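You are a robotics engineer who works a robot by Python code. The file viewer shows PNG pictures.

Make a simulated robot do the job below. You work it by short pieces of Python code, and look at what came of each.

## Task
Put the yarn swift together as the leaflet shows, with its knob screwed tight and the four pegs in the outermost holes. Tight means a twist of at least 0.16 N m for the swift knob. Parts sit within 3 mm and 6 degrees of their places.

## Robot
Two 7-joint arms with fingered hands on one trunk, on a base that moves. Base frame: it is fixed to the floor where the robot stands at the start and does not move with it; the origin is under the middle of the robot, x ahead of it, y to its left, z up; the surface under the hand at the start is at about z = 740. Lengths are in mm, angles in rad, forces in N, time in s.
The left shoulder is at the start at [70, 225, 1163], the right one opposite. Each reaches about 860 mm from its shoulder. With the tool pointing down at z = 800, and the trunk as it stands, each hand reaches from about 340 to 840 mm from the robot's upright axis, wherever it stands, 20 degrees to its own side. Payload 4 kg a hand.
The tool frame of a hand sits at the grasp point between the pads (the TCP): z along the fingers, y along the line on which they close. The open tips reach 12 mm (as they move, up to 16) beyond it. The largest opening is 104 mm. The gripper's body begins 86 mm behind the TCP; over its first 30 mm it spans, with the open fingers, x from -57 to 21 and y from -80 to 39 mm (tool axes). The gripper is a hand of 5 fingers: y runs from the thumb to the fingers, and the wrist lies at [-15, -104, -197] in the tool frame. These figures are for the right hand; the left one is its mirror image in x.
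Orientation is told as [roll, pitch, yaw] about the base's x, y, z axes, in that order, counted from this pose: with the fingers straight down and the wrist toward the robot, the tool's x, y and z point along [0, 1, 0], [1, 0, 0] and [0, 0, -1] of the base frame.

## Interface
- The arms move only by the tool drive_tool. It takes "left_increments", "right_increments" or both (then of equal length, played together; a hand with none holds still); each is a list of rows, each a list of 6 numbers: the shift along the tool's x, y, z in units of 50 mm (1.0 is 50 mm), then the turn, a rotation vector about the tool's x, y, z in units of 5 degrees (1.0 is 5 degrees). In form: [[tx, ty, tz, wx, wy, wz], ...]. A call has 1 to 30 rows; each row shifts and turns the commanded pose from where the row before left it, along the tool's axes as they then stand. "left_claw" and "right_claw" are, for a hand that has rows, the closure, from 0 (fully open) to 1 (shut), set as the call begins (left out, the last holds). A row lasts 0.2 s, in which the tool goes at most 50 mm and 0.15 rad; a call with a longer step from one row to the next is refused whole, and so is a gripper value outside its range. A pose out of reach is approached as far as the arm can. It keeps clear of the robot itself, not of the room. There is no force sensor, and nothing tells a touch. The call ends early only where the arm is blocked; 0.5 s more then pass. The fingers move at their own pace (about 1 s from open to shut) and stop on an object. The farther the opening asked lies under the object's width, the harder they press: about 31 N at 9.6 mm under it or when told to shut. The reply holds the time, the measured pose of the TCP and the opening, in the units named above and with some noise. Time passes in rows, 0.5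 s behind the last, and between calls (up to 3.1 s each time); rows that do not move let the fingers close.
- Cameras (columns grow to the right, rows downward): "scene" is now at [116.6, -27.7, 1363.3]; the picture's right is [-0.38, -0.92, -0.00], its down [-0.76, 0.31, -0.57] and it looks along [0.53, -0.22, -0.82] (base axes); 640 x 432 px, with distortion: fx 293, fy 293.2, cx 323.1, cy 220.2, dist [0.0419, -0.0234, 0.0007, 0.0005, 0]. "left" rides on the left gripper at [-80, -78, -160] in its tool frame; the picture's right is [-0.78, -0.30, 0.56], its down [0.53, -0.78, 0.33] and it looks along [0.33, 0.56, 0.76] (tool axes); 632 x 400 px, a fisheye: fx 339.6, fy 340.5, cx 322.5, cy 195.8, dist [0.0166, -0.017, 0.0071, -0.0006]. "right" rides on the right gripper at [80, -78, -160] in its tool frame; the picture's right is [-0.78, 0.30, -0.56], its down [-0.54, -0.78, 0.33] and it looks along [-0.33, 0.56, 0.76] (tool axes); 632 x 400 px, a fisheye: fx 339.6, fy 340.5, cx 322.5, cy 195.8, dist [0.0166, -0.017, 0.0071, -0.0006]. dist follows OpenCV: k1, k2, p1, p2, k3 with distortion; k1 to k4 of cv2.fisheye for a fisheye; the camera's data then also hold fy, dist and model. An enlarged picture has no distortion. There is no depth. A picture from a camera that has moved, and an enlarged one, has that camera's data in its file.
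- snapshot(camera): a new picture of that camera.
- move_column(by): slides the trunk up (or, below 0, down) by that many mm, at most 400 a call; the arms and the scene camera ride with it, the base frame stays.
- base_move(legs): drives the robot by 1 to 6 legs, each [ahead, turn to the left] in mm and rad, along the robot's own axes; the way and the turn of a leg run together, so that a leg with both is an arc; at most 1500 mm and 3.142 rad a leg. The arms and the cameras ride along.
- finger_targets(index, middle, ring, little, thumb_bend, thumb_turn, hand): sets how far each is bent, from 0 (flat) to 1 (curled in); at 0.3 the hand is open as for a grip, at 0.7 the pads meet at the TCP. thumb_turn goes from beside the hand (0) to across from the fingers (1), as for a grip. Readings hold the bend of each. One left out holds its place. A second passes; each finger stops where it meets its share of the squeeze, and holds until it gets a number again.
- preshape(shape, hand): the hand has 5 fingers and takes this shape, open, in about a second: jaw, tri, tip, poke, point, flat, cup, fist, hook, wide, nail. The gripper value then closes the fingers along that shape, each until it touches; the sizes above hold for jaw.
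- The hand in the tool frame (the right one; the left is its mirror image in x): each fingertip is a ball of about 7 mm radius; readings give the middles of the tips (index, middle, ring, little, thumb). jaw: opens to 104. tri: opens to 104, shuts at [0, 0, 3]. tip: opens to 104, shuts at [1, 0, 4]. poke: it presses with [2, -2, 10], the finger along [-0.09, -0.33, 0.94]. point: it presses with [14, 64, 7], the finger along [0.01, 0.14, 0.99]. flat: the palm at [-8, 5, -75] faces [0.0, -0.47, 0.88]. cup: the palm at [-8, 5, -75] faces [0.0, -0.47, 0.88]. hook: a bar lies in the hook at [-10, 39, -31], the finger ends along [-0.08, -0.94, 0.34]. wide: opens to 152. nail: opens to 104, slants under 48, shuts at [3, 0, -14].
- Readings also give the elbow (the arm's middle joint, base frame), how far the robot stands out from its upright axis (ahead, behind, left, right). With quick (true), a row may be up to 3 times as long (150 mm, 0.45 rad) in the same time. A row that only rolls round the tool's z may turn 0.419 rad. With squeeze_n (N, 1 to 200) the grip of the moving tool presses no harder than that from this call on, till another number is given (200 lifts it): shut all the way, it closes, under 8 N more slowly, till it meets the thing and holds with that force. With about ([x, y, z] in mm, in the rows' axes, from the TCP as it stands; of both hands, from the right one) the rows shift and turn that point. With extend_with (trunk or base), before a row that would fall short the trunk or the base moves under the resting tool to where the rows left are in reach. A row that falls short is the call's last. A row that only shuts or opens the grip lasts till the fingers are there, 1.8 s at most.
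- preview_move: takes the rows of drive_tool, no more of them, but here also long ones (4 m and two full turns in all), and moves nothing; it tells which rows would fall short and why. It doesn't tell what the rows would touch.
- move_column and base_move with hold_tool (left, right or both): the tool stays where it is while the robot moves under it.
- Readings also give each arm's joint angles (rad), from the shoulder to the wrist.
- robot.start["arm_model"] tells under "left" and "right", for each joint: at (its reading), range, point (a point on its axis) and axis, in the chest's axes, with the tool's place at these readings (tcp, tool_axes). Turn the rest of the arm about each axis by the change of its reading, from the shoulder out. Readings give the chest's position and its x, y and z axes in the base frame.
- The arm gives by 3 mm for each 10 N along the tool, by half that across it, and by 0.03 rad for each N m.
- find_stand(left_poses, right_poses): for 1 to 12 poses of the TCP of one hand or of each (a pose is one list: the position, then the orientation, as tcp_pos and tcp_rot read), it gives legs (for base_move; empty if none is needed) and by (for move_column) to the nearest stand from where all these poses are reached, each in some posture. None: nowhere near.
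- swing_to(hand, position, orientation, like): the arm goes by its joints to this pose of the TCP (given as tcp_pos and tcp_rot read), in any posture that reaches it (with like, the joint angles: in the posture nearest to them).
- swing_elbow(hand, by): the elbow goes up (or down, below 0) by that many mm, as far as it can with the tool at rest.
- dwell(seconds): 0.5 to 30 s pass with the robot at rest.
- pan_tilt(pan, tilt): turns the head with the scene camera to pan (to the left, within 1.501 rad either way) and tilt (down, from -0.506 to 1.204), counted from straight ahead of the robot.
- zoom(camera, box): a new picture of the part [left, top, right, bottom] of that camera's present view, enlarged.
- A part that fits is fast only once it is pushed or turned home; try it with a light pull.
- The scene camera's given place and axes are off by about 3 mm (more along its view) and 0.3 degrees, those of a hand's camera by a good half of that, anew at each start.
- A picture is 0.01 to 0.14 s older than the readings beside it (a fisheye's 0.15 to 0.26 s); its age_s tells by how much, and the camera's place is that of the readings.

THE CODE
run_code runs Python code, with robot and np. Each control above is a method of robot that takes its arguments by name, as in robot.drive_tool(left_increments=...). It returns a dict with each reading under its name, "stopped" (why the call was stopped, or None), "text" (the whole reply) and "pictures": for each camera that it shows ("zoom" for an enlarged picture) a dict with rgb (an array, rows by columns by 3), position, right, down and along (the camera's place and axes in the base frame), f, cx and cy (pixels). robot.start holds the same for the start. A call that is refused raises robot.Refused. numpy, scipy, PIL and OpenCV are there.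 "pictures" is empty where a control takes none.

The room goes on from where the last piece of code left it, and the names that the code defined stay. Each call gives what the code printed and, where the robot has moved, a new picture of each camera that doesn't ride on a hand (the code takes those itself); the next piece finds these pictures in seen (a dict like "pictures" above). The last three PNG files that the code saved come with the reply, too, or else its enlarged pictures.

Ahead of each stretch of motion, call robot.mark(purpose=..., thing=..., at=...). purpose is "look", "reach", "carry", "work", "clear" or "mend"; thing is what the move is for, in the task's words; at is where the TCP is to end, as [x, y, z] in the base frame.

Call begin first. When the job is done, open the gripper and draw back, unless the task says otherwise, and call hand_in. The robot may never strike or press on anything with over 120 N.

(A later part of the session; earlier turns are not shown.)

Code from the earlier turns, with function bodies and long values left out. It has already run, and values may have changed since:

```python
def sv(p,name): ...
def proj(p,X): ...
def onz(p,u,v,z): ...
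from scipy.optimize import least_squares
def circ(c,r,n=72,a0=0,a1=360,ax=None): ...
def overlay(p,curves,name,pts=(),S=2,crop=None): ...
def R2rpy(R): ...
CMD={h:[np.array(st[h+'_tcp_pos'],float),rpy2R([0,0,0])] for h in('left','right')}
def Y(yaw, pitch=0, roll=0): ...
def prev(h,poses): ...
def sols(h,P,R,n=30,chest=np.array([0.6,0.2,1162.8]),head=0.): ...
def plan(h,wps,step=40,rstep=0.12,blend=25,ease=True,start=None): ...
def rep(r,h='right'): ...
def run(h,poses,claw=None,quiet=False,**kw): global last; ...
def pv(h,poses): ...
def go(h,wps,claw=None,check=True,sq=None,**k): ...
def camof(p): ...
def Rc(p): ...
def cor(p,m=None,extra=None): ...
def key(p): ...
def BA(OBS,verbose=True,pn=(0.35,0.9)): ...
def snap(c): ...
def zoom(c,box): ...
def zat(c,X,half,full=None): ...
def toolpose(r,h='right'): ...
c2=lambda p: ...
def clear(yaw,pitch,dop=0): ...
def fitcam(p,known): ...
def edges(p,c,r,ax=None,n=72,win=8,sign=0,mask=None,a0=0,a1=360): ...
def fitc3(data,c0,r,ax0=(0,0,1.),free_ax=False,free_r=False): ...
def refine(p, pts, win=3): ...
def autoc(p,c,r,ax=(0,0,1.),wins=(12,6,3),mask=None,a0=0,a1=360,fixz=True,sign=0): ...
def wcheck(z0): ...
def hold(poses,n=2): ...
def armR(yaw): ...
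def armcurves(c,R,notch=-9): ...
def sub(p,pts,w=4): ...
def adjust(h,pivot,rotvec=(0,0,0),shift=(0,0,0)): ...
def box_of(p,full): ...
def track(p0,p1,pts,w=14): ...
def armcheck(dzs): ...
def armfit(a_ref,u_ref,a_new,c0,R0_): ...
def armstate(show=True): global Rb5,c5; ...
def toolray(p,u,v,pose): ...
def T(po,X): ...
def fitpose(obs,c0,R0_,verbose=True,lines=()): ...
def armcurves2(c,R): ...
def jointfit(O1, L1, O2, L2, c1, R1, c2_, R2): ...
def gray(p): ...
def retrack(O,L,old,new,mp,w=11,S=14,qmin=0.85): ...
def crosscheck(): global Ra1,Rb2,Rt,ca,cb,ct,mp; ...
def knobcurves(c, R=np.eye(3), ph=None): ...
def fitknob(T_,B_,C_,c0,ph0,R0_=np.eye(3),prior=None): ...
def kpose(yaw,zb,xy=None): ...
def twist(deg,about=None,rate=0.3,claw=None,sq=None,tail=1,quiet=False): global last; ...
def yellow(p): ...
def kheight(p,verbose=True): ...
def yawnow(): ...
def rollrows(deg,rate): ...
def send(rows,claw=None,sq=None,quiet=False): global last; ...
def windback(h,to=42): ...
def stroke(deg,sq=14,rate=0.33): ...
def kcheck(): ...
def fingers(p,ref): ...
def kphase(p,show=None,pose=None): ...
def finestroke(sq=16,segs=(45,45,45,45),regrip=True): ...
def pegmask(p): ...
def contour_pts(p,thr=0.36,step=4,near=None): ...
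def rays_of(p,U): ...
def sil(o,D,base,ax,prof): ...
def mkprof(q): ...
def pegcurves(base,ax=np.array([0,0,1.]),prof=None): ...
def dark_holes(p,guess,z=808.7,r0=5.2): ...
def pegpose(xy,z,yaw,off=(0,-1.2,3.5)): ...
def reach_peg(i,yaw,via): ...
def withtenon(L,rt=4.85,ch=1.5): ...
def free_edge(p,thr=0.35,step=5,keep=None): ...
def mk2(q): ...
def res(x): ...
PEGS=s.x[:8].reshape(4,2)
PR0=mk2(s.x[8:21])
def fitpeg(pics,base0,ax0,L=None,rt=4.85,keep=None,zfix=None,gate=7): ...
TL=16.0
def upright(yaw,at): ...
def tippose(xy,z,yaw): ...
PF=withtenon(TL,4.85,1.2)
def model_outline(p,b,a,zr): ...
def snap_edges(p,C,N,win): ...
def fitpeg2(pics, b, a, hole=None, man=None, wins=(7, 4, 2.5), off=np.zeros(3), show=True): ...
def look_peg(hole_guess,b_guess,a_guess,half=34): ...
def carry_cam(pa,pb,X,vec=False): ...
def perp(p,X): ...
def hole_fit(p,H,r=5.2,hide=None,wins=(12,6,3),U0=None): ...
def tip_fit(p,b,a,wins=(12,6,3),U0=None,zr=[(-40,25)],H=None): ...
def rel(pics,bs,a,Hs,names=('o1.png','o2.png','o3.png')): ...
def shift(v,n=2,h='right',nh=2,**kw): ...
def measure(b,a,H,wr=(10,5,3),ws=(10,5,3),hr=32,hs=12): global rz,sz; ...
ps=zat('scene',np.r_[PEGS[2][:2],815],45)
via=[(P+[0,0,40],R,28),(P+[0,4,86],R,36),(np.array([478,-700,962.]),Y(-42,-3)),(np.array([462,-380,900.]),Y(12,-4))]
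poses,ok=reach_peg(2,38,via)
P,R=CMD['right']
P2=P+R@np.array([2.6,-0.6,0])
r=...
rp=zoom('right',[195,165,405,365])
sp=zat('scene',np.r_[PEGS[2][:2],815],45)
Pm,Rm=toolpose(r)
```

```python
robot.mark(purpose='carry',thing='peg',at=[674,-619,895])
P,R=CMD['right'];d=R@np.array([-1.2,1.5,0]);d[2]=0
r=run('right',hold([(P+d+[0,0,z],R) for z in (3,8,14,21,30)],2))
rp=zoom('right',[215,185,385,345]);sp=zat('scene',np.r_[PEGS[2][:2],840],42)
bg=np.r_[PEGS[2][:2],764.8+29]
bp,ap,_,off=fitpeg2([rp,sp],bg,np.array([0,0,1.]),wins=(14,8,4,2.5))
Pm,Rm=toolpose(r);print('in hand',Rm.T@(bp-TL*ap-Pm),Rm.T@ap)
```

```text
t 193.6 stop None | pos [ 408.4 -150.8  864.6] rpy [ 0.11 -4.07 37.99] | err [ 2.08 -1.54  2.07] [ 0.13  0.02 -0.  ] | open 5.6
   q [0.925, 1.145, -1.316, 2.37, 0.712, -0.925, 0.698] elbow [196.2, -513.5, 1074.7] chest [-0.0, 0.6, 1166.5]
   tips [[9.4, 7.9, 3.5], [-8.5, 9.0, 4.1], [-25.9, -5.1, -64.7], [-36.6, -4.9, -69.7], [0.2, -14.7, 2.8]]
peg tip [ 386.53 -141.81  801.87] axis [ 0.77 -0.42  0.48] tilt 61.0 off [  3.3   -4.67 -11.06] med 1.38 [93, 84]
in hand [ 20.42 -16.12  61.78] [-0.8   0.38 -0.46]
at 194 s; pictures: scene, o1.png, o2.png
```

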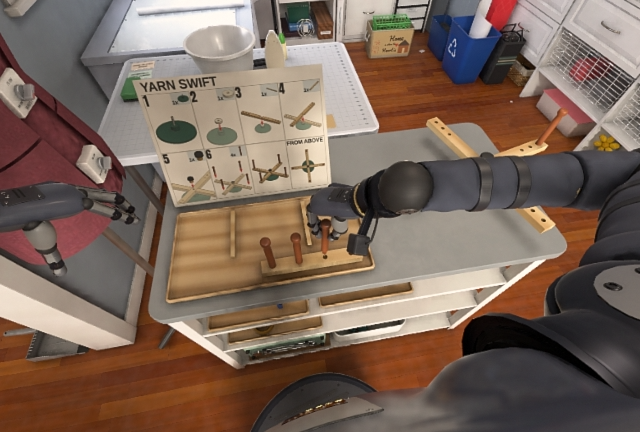

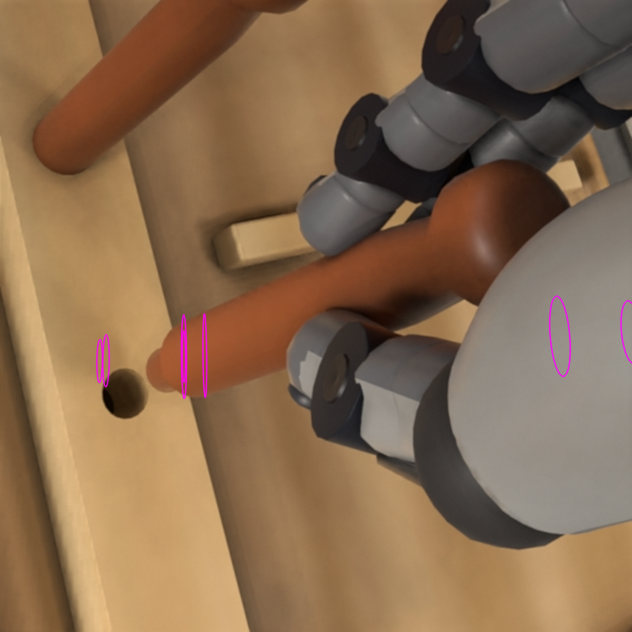

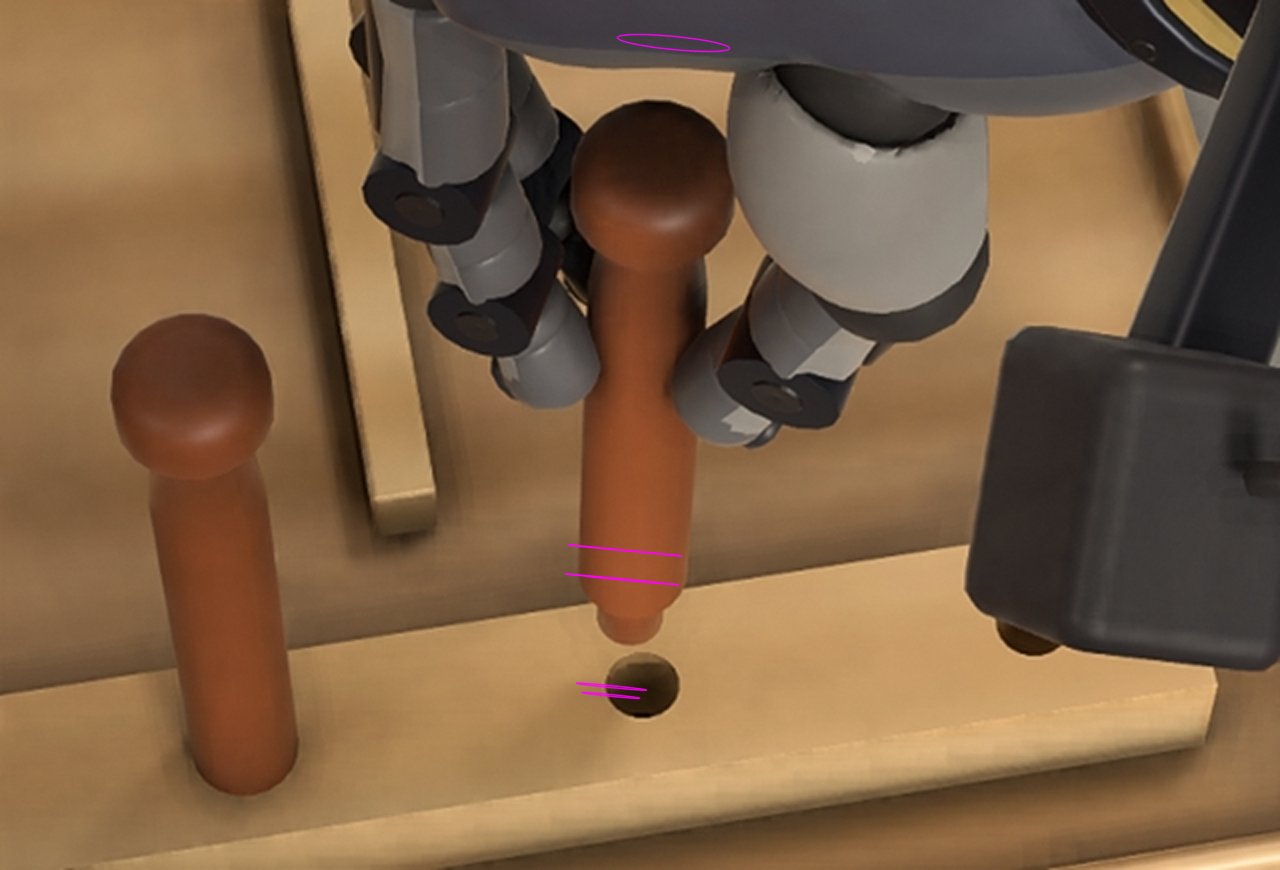

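```python
lp=zat('left',np.r_[PEGS[2][:2],830],50);sv(lp,'c.png')
man=[[(160,360),(168,332),(175,388),(200,396),(250,385),(283,372),(230,298),(320,260),(147,368),(155,387),(155,351),(440,190),(470,166),(510,160),(550,180),(455,292)],
     [(291,250),(290,285),(346,240),(343,290),(299,308),(315,322),(331,308),(286,88),(327,50),(366,88),(300,60),(355,62)]]
bp,ap,_,off=fitpeg2([rp,sp],bg,np.array([0,0,1.]),man=man,wins=(4,2.5))
print('in hand',Rm.T@(bp-TL*ap-Pm),Rm.T@ap)
```

```text
peg tip [ 408.68 -150.2   779.85] axis [-0.02 -0.02  1.  ] tilt 1.4 off [-1.44  0.98  1.21] med 0.45 [148, 127]
in hand [ 0.13 -5.43 84.58] [-0.    0.05 -1.  ]
at 194 s; pictures: c.png, o1.png, o2.png
```

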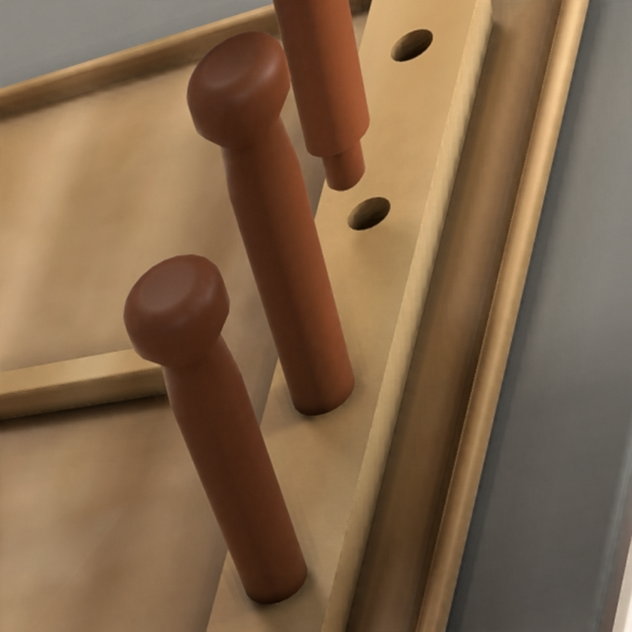

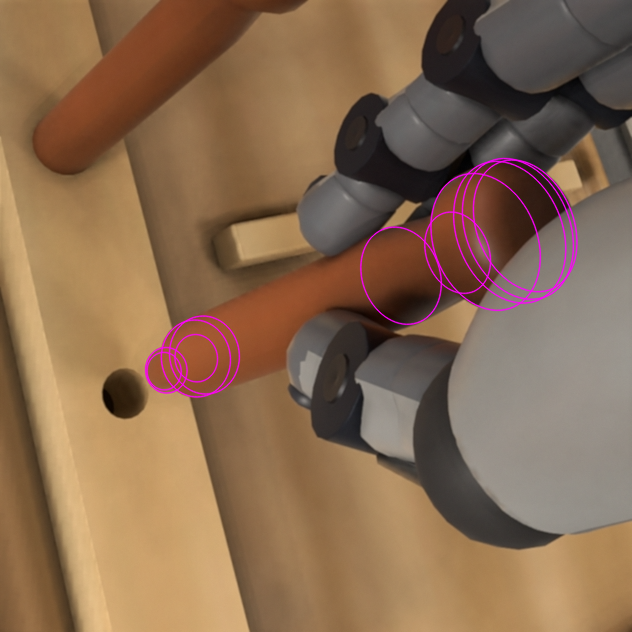

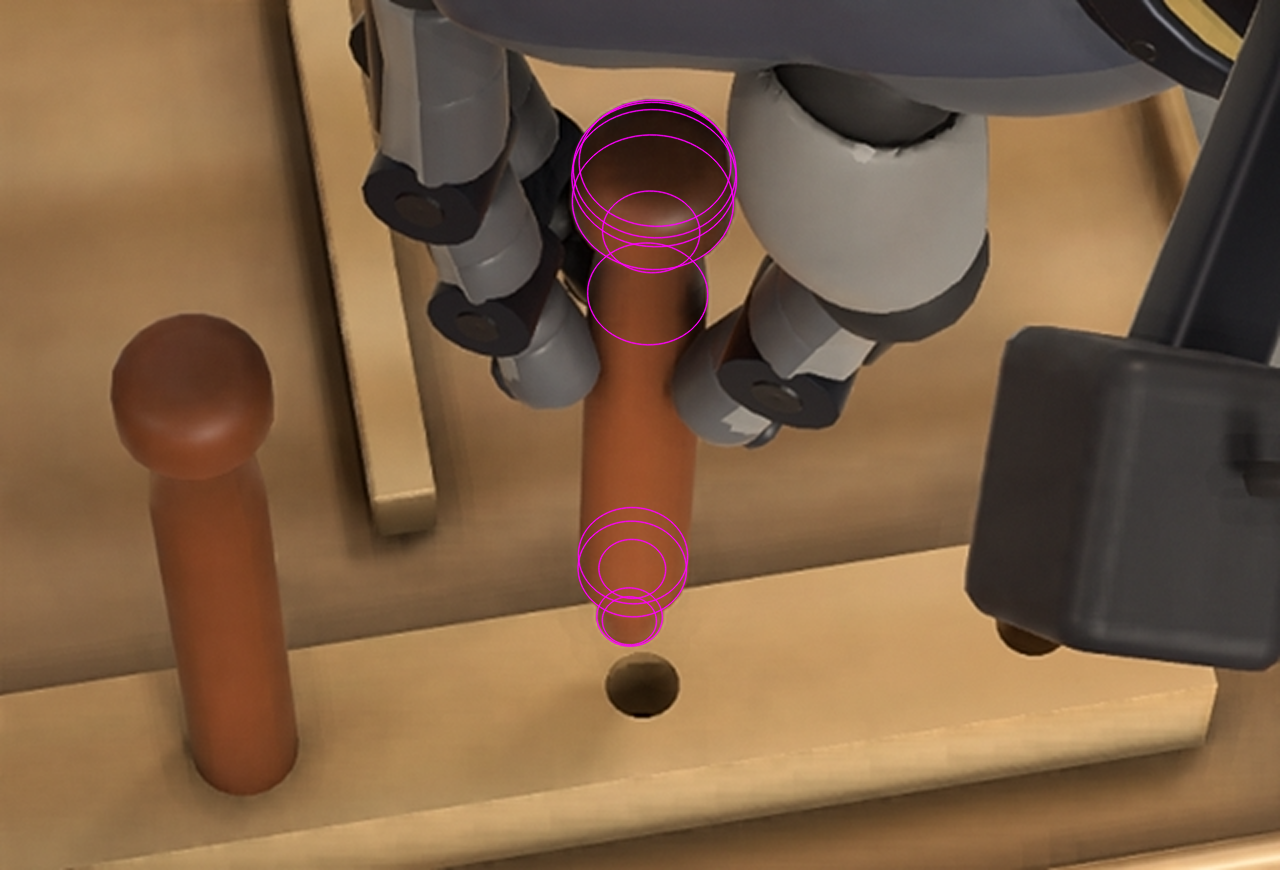

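```python
tipt=Rm.T@(bp-TL*ap-Pm);at=Rm.T@ap
sh1=zat('scene',np.array([660,-619,809.]),16)
H1,m,n=hole_fit(sh1,[674.4,-618.6,808.7],wins=(16,8,4,3));print(H1,m,n)
overlay(cor(sh1),[circ(H1,5.2)],'a.png',S=1)
for yaw in (-25,-33,-42):
    Pt,Rt=tippose(H1,808.7+6,yaw)
    P,R=CMD['right']
    wp=[(P+[8,-14,22],R,25),(np.array([470,-280,915.]),Y(20,-4)),(np.array([590,-490,935.]),Y(yaw+14,-4)),(Pt+[-6,8,22],Rt,36),(Pt,Rt,14)]
    poses=plan('right',wp,step=48,rstep=0.14,blend=22)
    print(yaw,Pt,len(poses),pv('right',poses+[(Pt-[0,0,26],Rt)])[:200])
```

```text
[ 674.01 -619.91  808.7 ] 0.089212893062113 71
-25 [ 675.32 -620.42  899.45] 16 every row is in reach
right fingertips at the last pose, as now bent (base frame): [[687.0, -616.0, 871.0], [681.0, -633.0, 871.0], [658.0, -640.0, 939.0], [653.0, -650.0, 944.0], [663.0, -614.0, 871.
-33 [ 675.24 -620.6   899.45] 16 every row is in reach
right fingertips at the last pose, as now bent (base frame): [[688.0, -617.0, 871.0], [679.0, -633.0, 871.0], [656.0, -637.0, 939.0], [649.0, -647.0, 944.0], [664.0, -612.0, 871.
-42 [ 675.11 -620.78  899.45] 17 every row is in reach
right fingertips at the last pose, as now bent (base frame): [[688.0, -620.0, 871.0], [677.0, -634.0, 871.0], [654.0, -634.0, 939.0], [646.0, -643.0, 944.0], [665.0, -611.0, 871.
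at 194 s; pictures: scene, a.png
```

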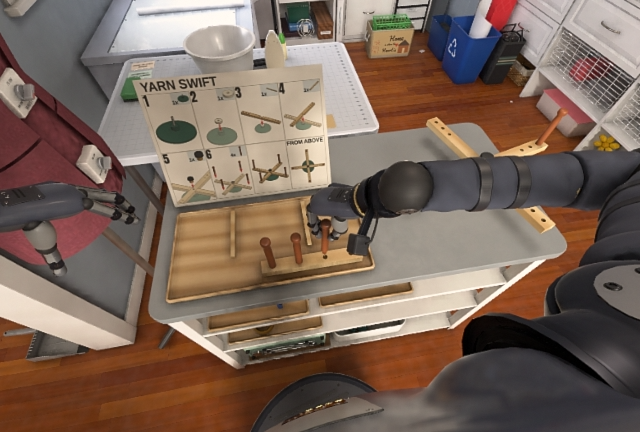

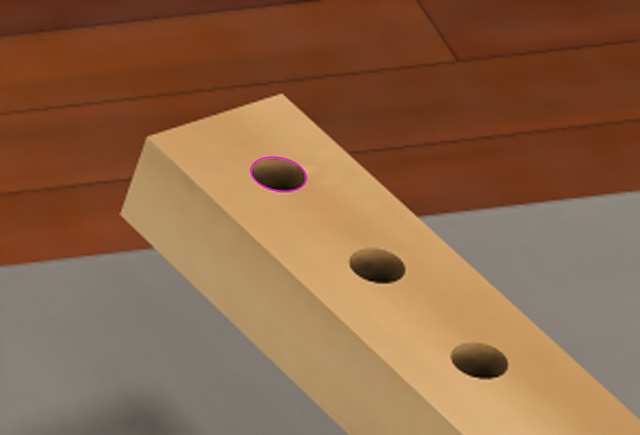

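```python
yaw=-33;Pt,Rt=tippose(H1,808.7+6,yaw);P,R=CMD['right']
wp=[(P+[8,-14,22],R,22),(np.array([470,-280,915.]),Y(20,-4)),(np.array([590,-490,935.]),Y(yaw+14,-4)),(Pt+[-6,8,22],Rt,32),(Pt,Rt,13)]
poses=plan('right',wp,step=44,rstep=0.13,blend=22)
robot.mark(purpose='carry',thing='peg',at=Pt.round().tolist())
rp_old=rp
r=run('right',hold(poses,2))
rp=zoom('right',[215,185,385,345]);sp=zat('scene',H1+[0,0,55],36)
b=carry_cam(rp_old,rp,bp);a=carry_cam(rp_old,rp,ap,True);a/=np.linalg.norm(a);print(b-TL*a,a)
overlay(cor(rp),pegcurves(b,a,PF)+[circ(H1,5.2)],'a.png',S=1);overlay(cor(sp),pegcurves(b,a,PF)+[circ(H1,5.2)],'b.png',S=1)
```

```text
t 197.7 stop None | pos [ 677.2 -621.7  901.2] rpy [  0.    -2.75 -32.95] | err [ 1.96 -1.1   1.75] [ 0.11 -0.11  0.06] | open 6.5
   q [1.267, 0.92, -1.15, 0.703, 1.054, -0.894, 0.422] elbow [277.5, -474.7, 1105.5] chest [0.1, 0.1, 1163.3]
   tips [[8.7, 6.8, 3.4], [-9.1, 8.0, 5.2], [-25.9, -5.1, -64.7], [-36.6, -4.9, -69.7], [0.2, -14.7, 2.8]]
[ 677.06 -622.27  817.56] [-0. -0.  1.]
at 198 s; pictures: scene, a.png, b.png
```

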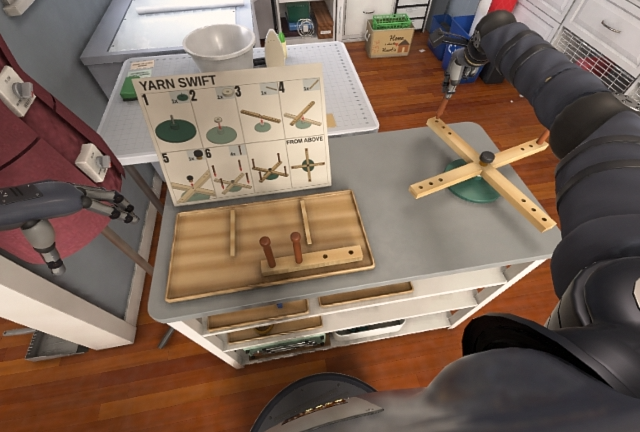

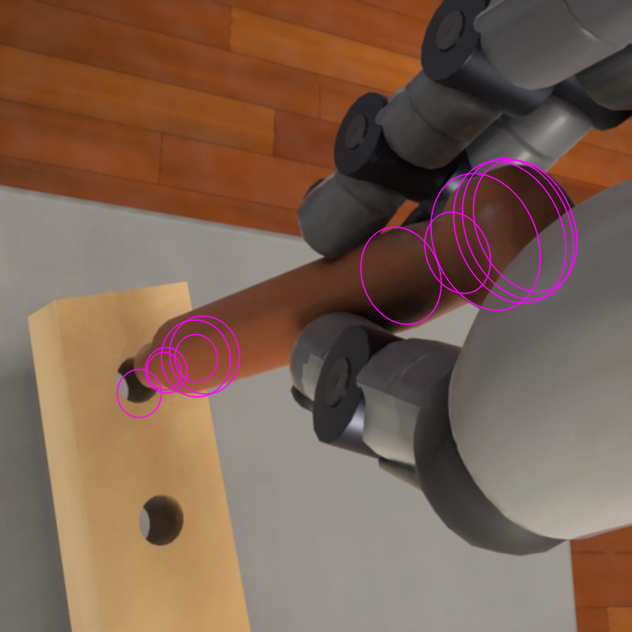

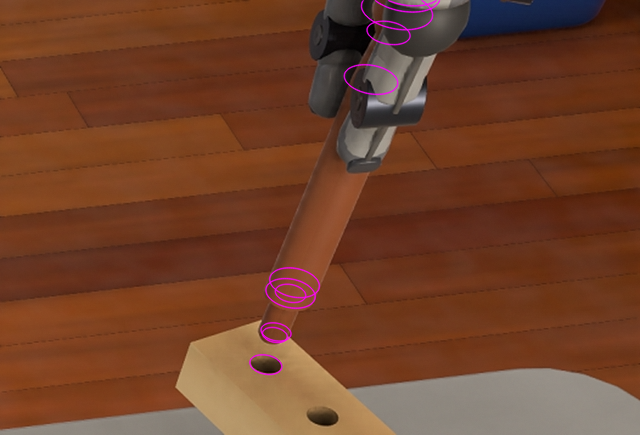

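```python
def fit3(rp,sp,b,a,man=None,wins=(6,4,2.5),zg=68.,sg=1.0):
    g0=b+zg*a;d,E=perp(sp,b);x=np.r_[b,0,0,0,0];a0=a.copy()
    un=lambda x:(x[:3],(a0+np.r_[x[3:5],0])/np.linalg.norm(a0+np.r_[x[3:5],0]),x[5:7]@E)
    for w in ([None] if man else [])+list(wins):
        bb,aa,sh=un(x);Ds=[]
        for k,p in enumerate((rp,sp)):
            U=np.array(man[k],float) if w is None else snap_edges(p,*model_outline(p,bb+k*sh,aa,[(-40,36),(96,135)] if k==0 else [(-40,50)]),w)
            Ds.append(rays_of(p,U))
        def res(x):
            bb,aa,sh=un(x)
            return np.concatenate([sil(*Ds[0],bb,aa,PF)/0.12,sil(*Ds[1],bb+sh,aa,PF)/0.2]),np.r_[(bb+zg*aa-g0)/sg*2,x[5:7]/1.5]
        f=lambda x:(lambda u,v:np.r_[np.sign(u)*np.sqrt(np.log1p(u*u)) if w else u/3,v])(*res(x))
        x=least_squares(f,x,max_nfev=30).x
    bb,aa,sh=un(x);print('tip',bb-TL*aa,'axis',aa.round(3),'tilt',np.degrees(np.arccos(aa[2])).round(1),'sh',sh,'grip moved',bb+zg*aa-g0,'med',np.median(abs(res(x)[0])).round(2))
    overlay(cor(rp),pegcurves(bb,aa,PF),'o1.png',S=1);overlay(cor(sp),pegcurves(bb+sh,aa,PF),'o2.png',S=1)
    return bb,aa,bb+sh
man=[[(135,360),(140,347),(145,380),(152,340),(165,320),(185,390),(205,392),(230,295),(320,260),(250,383),(285,372),(470,168),(510,160),(550,178)],
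     [(258,328),(265,342),(280,343),(290,333),(264,288),(315,298),(295,215),(325,140),(345,225),(365,180)]]
b,a,bs=fit3(rp,sp,b,a,man,wins=(4,2.5))
HR,m,n=hole_fit(rp,onz(cor(rp),138,380,808.7),hide=(b,a),wins=(4,3));print(HR,m,n)
sz=zat('scene',H1+[0,0,10],12);sv(sz,'c.png')
```

```text
tip [ 678.32 -619.26  818.25] axis [-0.02 -0.03  1.  ] tilt 2.4 sh [-1.89 -1.29 -0.55] grip moved [-0.44  0.24  0.62] med 0.3
[ 677.11 -620.07  808.7 ] 0.06855129880591404 44
at 198 s; pictures: o1.png, o2.png, c.png
```

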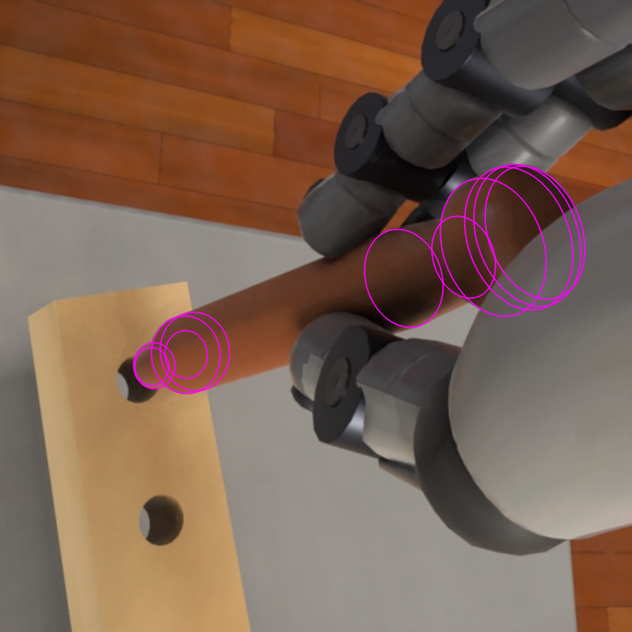

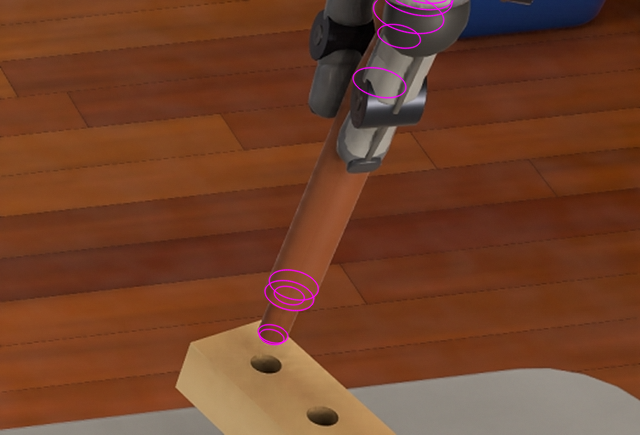

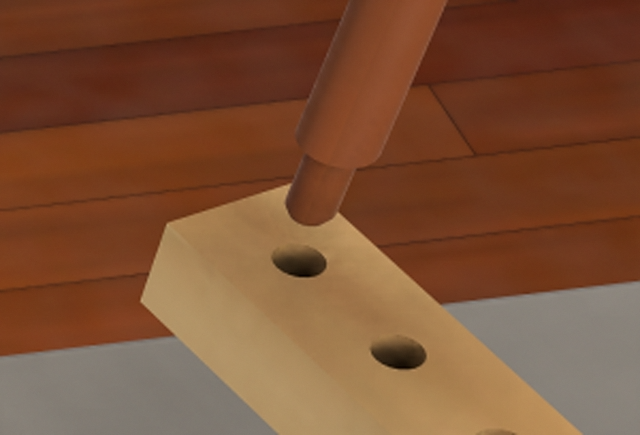

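```python
bS,m,n=tip_fit(sz,bs,a,wins=(8,5,3));print(bS,m,n)
HS,m,n=hole_fit(sz,H1,hide=(bS,a),wins=(8,4,3));print(HS,m,n)
rz=zat('right',b-TL*a+[0,0,5],32)
b2=carry_cam(rp,rz,b);a2=carry_cam(rp,rz,a,True);a2/=np.linalg.norm(a2)
bR,m,n=tip_fit(rz,b2,a2,wins=(5,3));print(bR,m,n)
Hc=carry_cam(rp,rz,HR);Hc=onz(cor(rz),*proj(cor(rz),Hc).ravel(),808.7)
HR,m,n=hole_fit(rz,Hc,hide=(bR,a2),wins=(6,4,3));print(HR,m,n)
dx=rel([rz,sz],[bR,bS],a2,[HR,HS])
```

```text
[ 675.89 -621.08  833.49] 0.08404347575519155 148
[ 673.95 -620.04  808.7 ] 0.09987459417461331 71
[ 677.92 -619.78  834.22] 0.041530790126791825 171
[ 677.06 -620.05  808.7 ] 0.028370969122262224 43
tip-hole [1.12 0.92 9.99] res [ 0.08 -0.08 -0.1   0.04]
at 198 s; pictures: o1.png, o2.png
```

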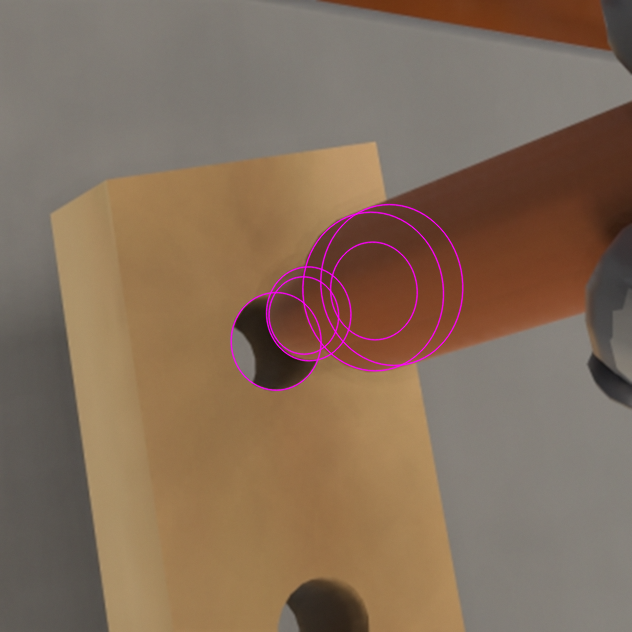

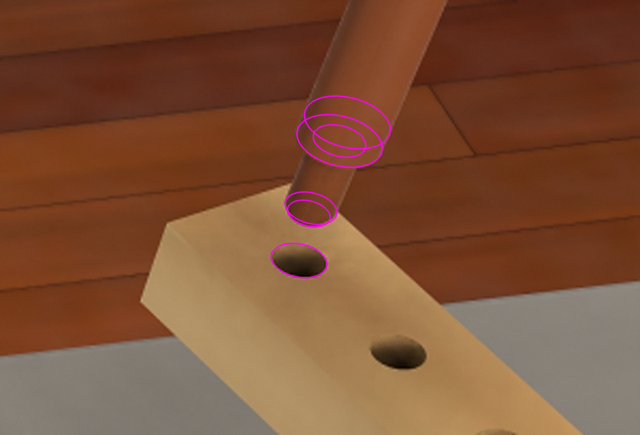

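```python
def lower_to(bR,a,dx,gap=1.5,n=3,frac=1.0):
    tip=bR-TL*a;v=np.cross(a,[0,0,1.]);rv=v/np.linalg.norm(v)*np.arcsin(np.linalg.norm(v))*frac
    s=-dx+[0,0,gap]
    poses=[adjust('right',tip,rv*min(1,(k+1)/(n-1)) if n>1 else rv,s*[min(1,(k+1)/max(n-1,1))]*1*[1,1,0]+[0,0,s[2]*(k+1)/n]) for k in range(n)]
    return run('right',hold(poses,2)),s,rv
def remeasure(s,HSg):
    global rz,sz,bR,a2,bS,HS,HR
    old=rz;rz=zat('right',bR+s-TL*a2+[0,0,5],32);sz=zat('scene',HSg+[0,0,10],12)
    bR=carry_cam(old,rz,bR);a2=carry_cam(old,rz,a2,True);a2/=np.linalg.norm(a2)
    bR,m,n=tip_fit(rz,bR,a2,wins=(6,3));print('bR',bR,round(m,2),n)
    bS,m,n=tip_fit(sz,bS+s,a2,wins=(12,6,3));print('bS',bS,round(m,2),n)
    sv(rz,'c.png')
robot.mark(purpose='work',thing='peg',at=(CMD['right'][0]+[-1,-1,-26]).round().tolist())
r,s,rv=lower_to(bR,a2,dx,gap=2.0)
remeasure(s,HS)
HS2,m,n=hole_fit(sz,HS,hide=(bS,a2),wins=(5,3));print(HS2,m,n)
HR2,m,n=hole_fit(rz,HR,hide=(bR,a2),wins=(14,8,4,3));print(HR2,m,n)
dx=rel([rz,sz],[bR,bS],a2,[HR2,HS2])
```

```text
t 199.1 stop None | pos [ 676.4 -620.6  892. ] rpy [ -2.29  -2.92 -32.89] | err [ 0.45 -1.88  0.5 ] [ 0.07 -0.3   0.01] | open 6.5
   q [1.262, 0.904, -1.169, 0.702, 1.012, -0.892, 0.445] elbow [282.0, -471.8, 1100.7] chest [0.2, 0.0, 1163.3]
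   tips [[8.7, 6.8, 3.4], [-9.1, 8.0, 5.2], [-25.9, -5.1, -64.7], [-36.6, -4.9, -69.7], [0.2, -14.7, 2.8]]
bR [ 675.58 -620.75  823.64] 0.05 165
bS [ 674.7  -621.73  825.11] 0.09 147
[ 674.01 -620.09  808.7 ] 0.03871186787317349 41
[ 676.8  -620.25  808.7 ] 0.07263047477765516 20
tip-hole [-1.67  1.2   2.82] res [ 0.15 -0.17 -0.21  0.1 ]
at 199 s; pictures: scene, c.png, o1.png, o2.png
```

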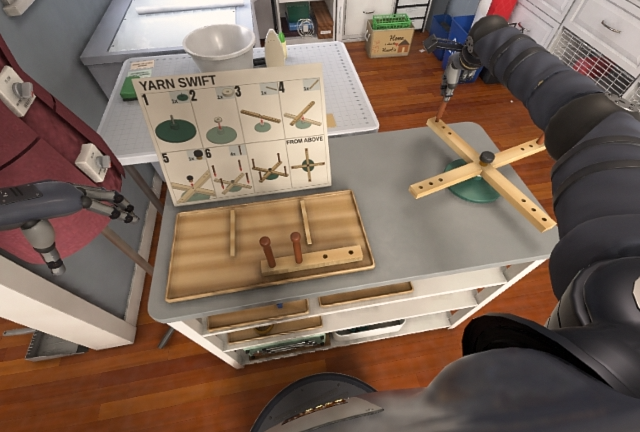

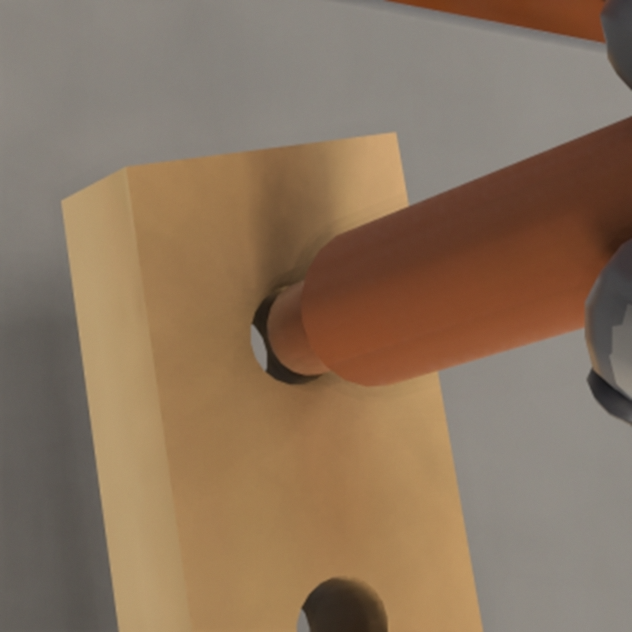

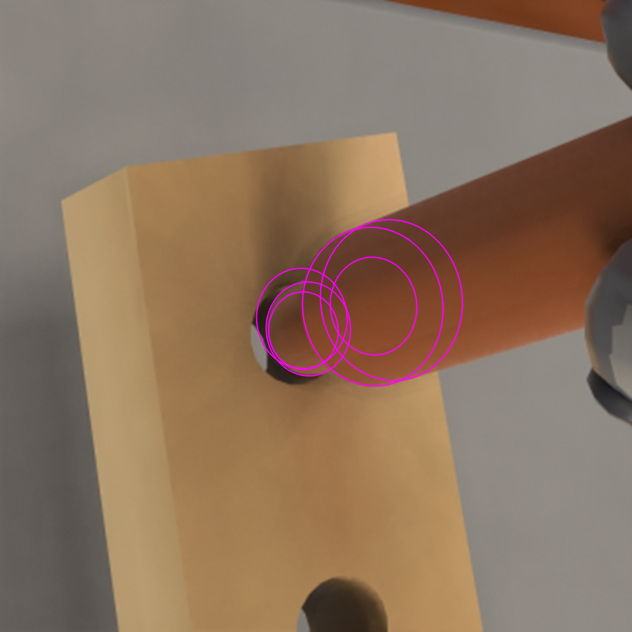

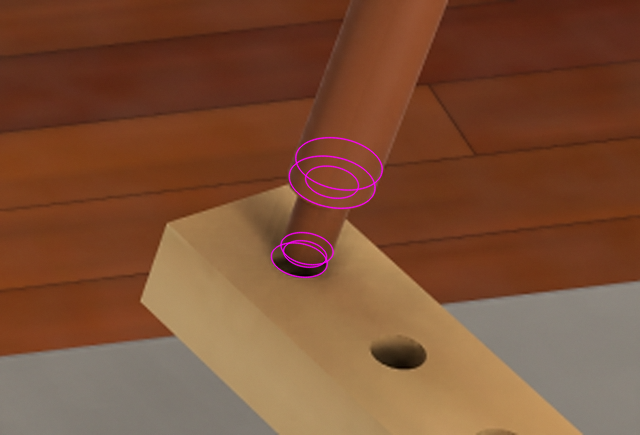

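```python
HR2,m,n=hole_fit(rz,HR,hide=(bR,a2),wins=(4,3),U0=[(251,335),(256,312),(258,362),(275,379),(295,384),(318,378),(270,293)]);print(HR2,m,n)
dx=rel([rz,sz],[bR,bS],a2,[HR2,HS2]);print(a2)
```

```text
[ 675.24 -619.41  808.7 ] 0.038692698290414995 32
tip-hole [ 0.03 -0.53  1.14] res [ 0.18 -0.22 -0.26  0.12]
[-0.  0.  1.]
at 199 s; pictures: o1.png, o2.png
```

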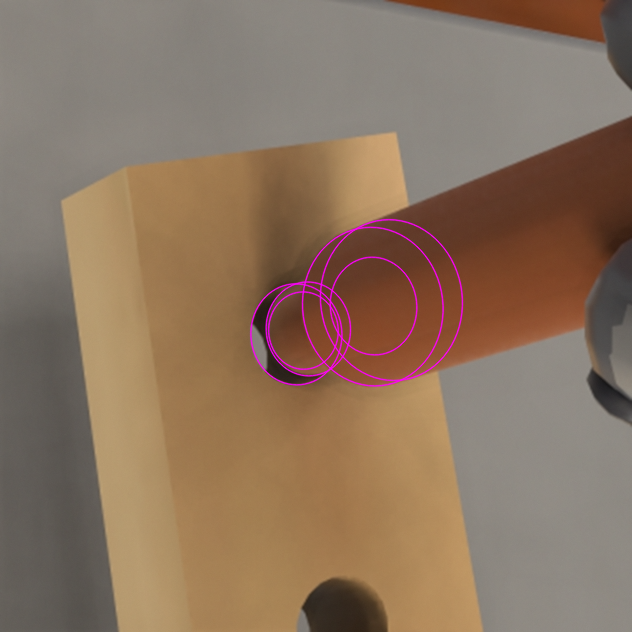

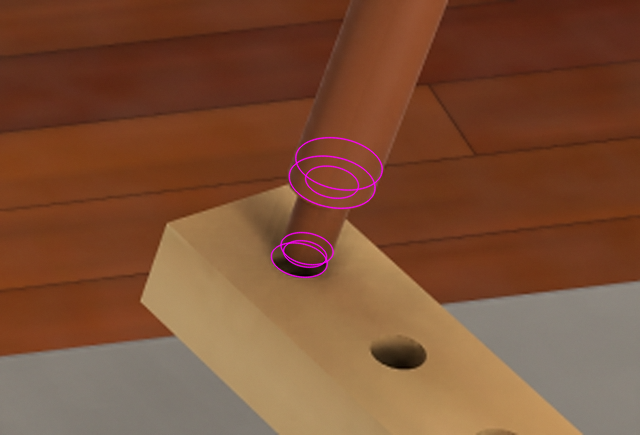

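```python
HS=HS2;HR=HR2
s=np.array([-0.1,0.6,-4.5]);r=shift(s,n=2,nh=1)
sz=zat('scene',HS+[0,0,10],12)
bS,m,n=tip_fit(sz,bS+s,a2,wins=(12,6,3),zr=[(-10,25)]);print(bS,m,n)
overlay(cor(sz),pegcurves(bS,a2,PF)[:5]+[circ(HS,5.2)],'a.png',S=1)
d,E=perp(sz,bS)
def depth_est(bS,H,p):
    # height of the shoulder if the peg stands on the hole's axis; sideways miss
    d,E=perp(p,bS);v=E@(bS-H);return v[1]/E[1,2],v[0]
print(depth_est(bS,HS,sz))
```

```text
t 199.7 stop None | pos [ 675.4 -619.5  887.7] rpy [ -2.35  -2.86 -32.77] | err [-0.45 -1.38  0.7 ] [ 0.05 -0.22  0.12] | open 6.5
   q [1.25, 0.908, -1.169, 0.71, 1.009, -0.885, 0.454] elbow [278.0, -476.6, 1097.9] chest [0.2, 0.0, 1163.3]
   tips [[8.7, 6.8, 3.4], [-9.1, 8.0, 5.2], [-25.9, -5.1, -64.7], [-36.6, -4.9, -69.7], [0.2, -14.7, 2.8]]
[ 674.17 -620.9   819.94] 0.08395558457409566 111
(np.float64(11.706397466075664), np.float64(0.4395831582629208))
at 200 s; pictures: scene, a.png
```

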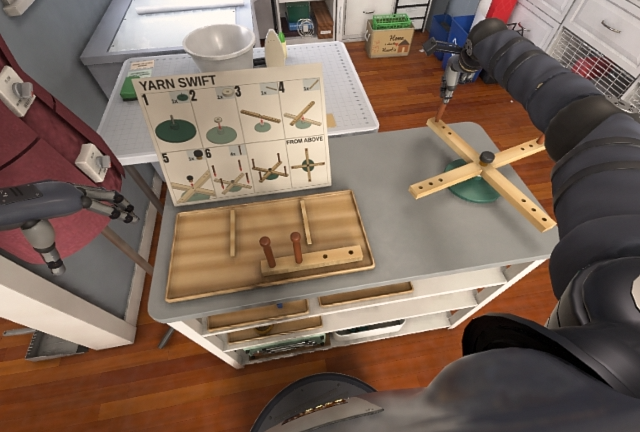

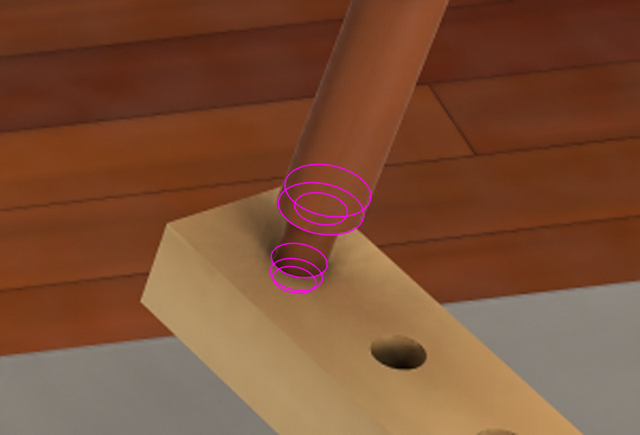

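```python
s=np.array([0,0,-13.2]);r=shift(s,n=5,nh=1)
sz=zat('scene',HS+[0,0,10],12);sv(sz,'a.png')
bS,m,n=tip_fit(sz,bS+[0,0,-12],a2,wins=(12,6,3),zr=[(-1,25)]);print(bS,m,n,depth_est(bS,HS,sz))
sv(zat('right',HR+[0,0,5],32),'b.png')
```

```text
t 201.1 stop None | pos [ 675.7 -619.5  875.8] rpy [ -2.35  -2.86 -32.77] | err [-0.15 -1.38  2.  ] [ 0.05 -0.22  0.12] | open 6.5
   q [1.232, 0.89, -1.166, 0.682, 1.011, -0.859, 0.449] elbow [280.0, -468.7, 1095.8] chest [0.3, 0.0, 1163.3]
   tips [[8.7, 6.8, 3.4], [-9.1, 8.0, 5.2], [-25.9, -5.1, -64.7], [-36.6, -4.9, -69.7], [0.2, -14.7, 2.8]]
[ 674.73 -620.4   807.96] 0.05083982468237347 78 (np.float64(-0.25341503469876253), np.float64(-0.30490257732345194))
at 201 s; pictures: scene, a.png, b.png
```

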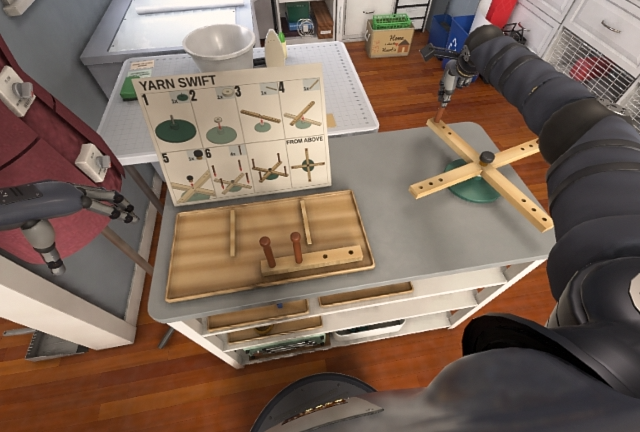

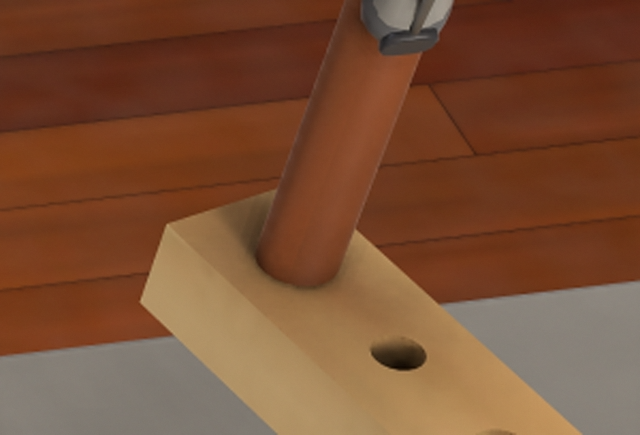

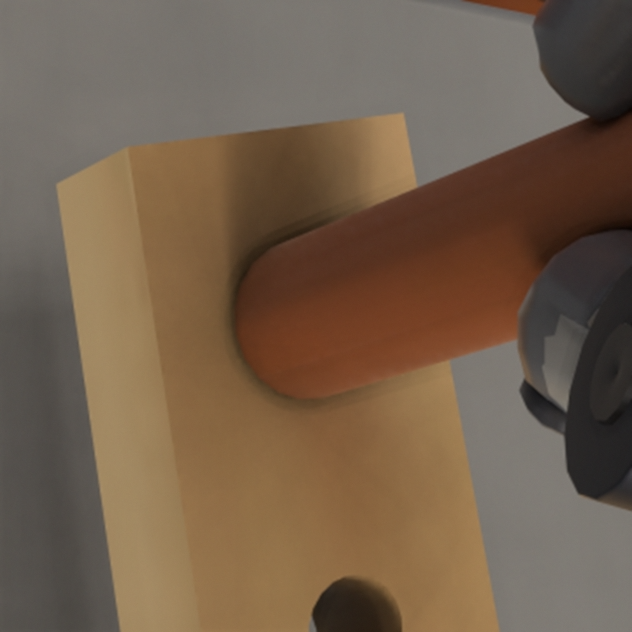

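```python
P,R=CMD['right']
via=[(P+[0,0,38],R,28),(P+[-6,4,80],R,36),(np.array([610,-520,952.]),Y(-18,-4)),(np.array([490,-300,892.]),Y(20,-4))]
poses,ok=reach_peg(1,34,via)
for p_,R_ in poses[:6]: print(p_.round(),np.degrees(R2rpy(R_)).round())
if ok:
    robot.mark(purpose='clear',thing='peg',at=(P+[0,0,80]).round().tolist())
    r=run('right',[(P,R)],claw=0.5)
    sv(zat('scene',HS+[0,0,55],34),'c.png')
    if r['right_opening']>45:
        robot.mark(purpose='reach',thing='peg',at=poses[-1][0].round().tolist())
        r=run('right',hold(poses,2))
        rp=zoom('right',[195,165,405,365]);sp=zat('scene',np.r_[PEGS[1][:2],815],45)
        overlay(cor(rp),pegcurves(np.r_[PEGS[1][:2],764.8],np.array([0,0,1.]),PR0),'a.png',S=1);sv(sp,'b.png')
        Pm,Rm=toolpose(r);print('peg in tool',Rm.T@(np.r_[PEGS[1][:2],829]-Pm))
```

```text
18 every row is in reach
right fingertips at the last pose, as now bent (base frame): [[421.0, -81.0, 831.0], [432.0, -96.0, 830.0], [427.0, -119.0, 899.0], [433.0, -129.0, 904.0], [408.0, -101.0, 830.0]]
[ 676. -618.  888.] [ -3.  -3. -33.]
[ 674. -617.  917.] [ -3.  -3. -33.]
[ 666. -608.  944.] [ -3.  -3. -33.]
[ 647. -578.  953.] [ -2.  -3. -27.]
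[ 622. -539.  952.] [ -0.  -4. -21.]
[ 599. -499.  946.] [  0.  -4. -14.]
t 202.8 stop None | pos [ 675.6 -619.6  875.9] rpy [ -2.35  -2.86 -32.77] | err [-0.25 -1.48  2.1 ] [ 0.05 -0.22  0.12] | open 52.3
   q [1.232, 0.89, -1.166, 0.682, 1.011, -0.859, 0.45] elbow [280.0, -468.7, 1095.8] chest [0.2, 0.1, 1163.3]
   tips [[9.8, 32.2, 4.6], [-7.2, 32.9, 3.6], [-25.8, -6.8, -55.7], [-36.1, -9.1, -61.9], [0.2, -34.2, 2.9]]
t 206.9 stop None | pos [421.6 -93.2 833.6] rpy [-0.11 -3.78 33.86] | err [ 2.29 -0.94  1.02] [-0.22  0.12 -0.15] | open 52.7
   q [0.885, 0.888, -1.356, 2.288, 0.508, -1.096, 0.876] elbow [242.2, -471.1, 1022.7] chest [0.1, 0.1, 1163.4]
   tips [[9.8, 32.2, 4.6], [-7.2, 32.9, 3.6], [-25.8, -6.8, -55.7], [-36.1, -9.1, -61.9], [0.2, -34.2, 2.9]]
peg in tool [ 2.07 -2.63  4.43]
at 207 s; pictures: scene, c.png, a.png, b.png
```

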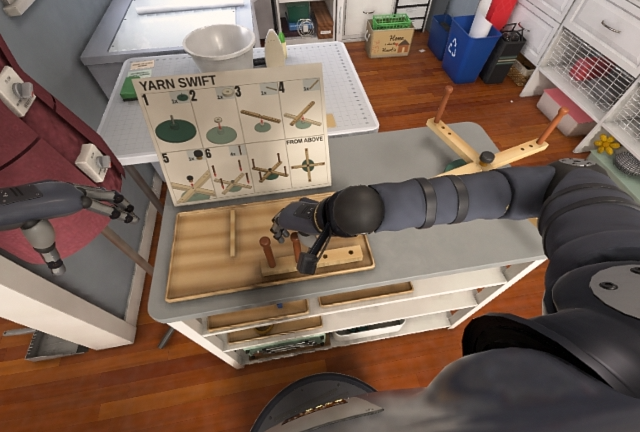

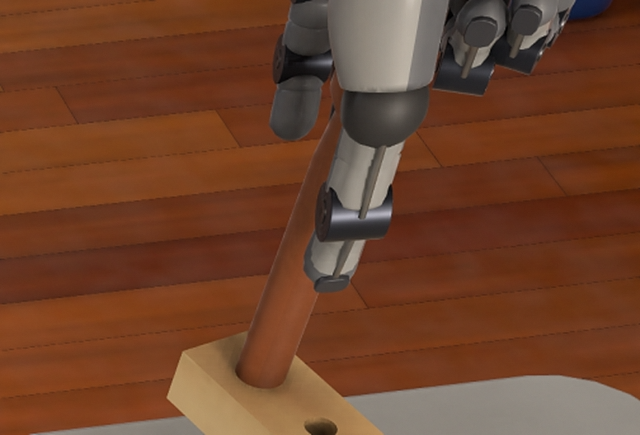

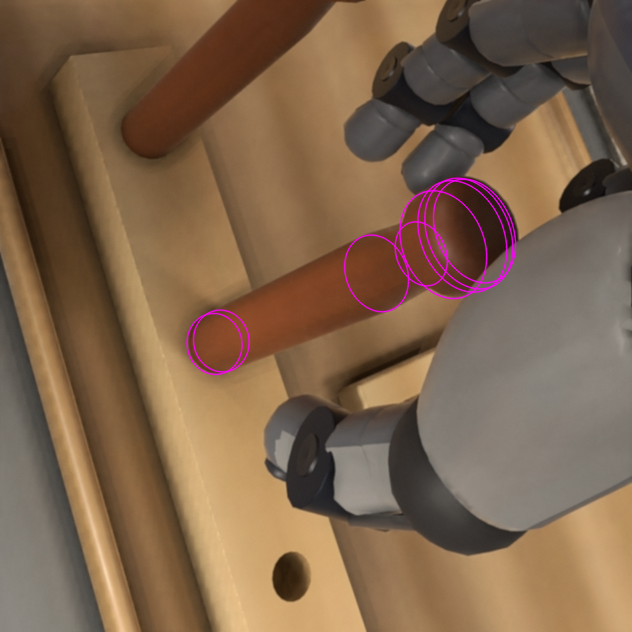

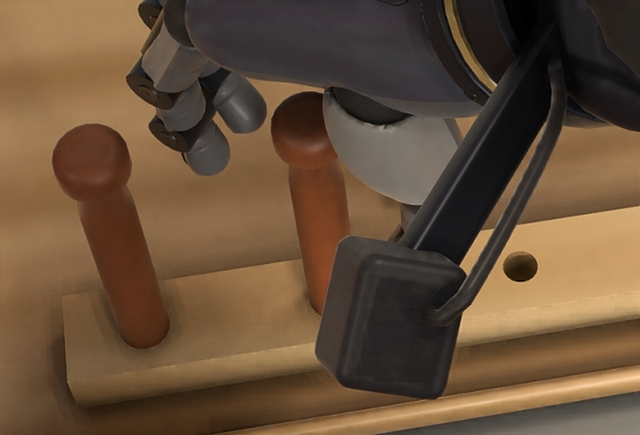

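```python
P,R=CMD['right'];P2=P+R@np.array([0.8,-0.3,0])
r=run('right',[(P2,R)],claw=1,squeeze_n=8)
if r['right_opening']>12: r=run('right',[(P2,R)],claw=1)
tips=np.array(r['right_fingertips'])
if 2<r['right_opening']<12 and abs(tips[0,1]-tips[1,1])<5:
    robot.mark(purpose='carry',thing='peg',at=[285,-639,895])
    P,R=CMD['right'];d=R@np.array([0,0.8,0]);d[2]=0
    r=run('right',hold([(P+d+[0,0,z],R) for z in (3,8,14,21,30)],2))
rp=zoom('right',[215,185,385,345]);lp=zat('left',np.r_[PEGS[1][:2],835],55);sv(rp,'a.png');sv(lp,'b.png')
sv(zat('scene',np.r_[PEGS[1][:2],840],42),'c.png')
```

```text
t 209.4 stop None | pos [420.9 -91.7 831.7] rpy [-0.11 -3.78 33.86] | err [ 2.29  0.06 -0.85] [-0.22  0.12 -0.15] | open 7.7
   q [0.883, 0.887, -1.356, 2.29, 0.508, -1.098, 0.878] elbow [245.8, -471.4, 1022.3] chest [0.2, 0.2, 1163.4]
   tips [[9.1, 11.3, 4.3], [-8.9, 9.7, 2.8], [-24.7, -6.6, -60.8], [-35.8, -7.6, -67.7], [-0.5, -11.6, 3.6]]
t 211.0 stop None | pos [420.8 -92.1 863.6] rpy [-0.11 -3.78 33.86] | err [ 1.53 -0.79  1.05] [-0.22  0.12 -0.15] | open 6.4
   q [0.949, 0.897, -1.33, 2.334, 0.59, -1.148, 0.876] elbow [253.6, -472.0, 1040.0] chest [-0.2, 1.0, 1164.8]
   tips [[9.1, 11.3, 4.3], [-9.3, 9.2, 2.8], [-25.3, -4.3, -66.0], [-37.4, -6.2, -69.4], [-0.3, -11.7, 3.4]]
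at 211 s; pictures: scene, a.png, b.png, c.png
```

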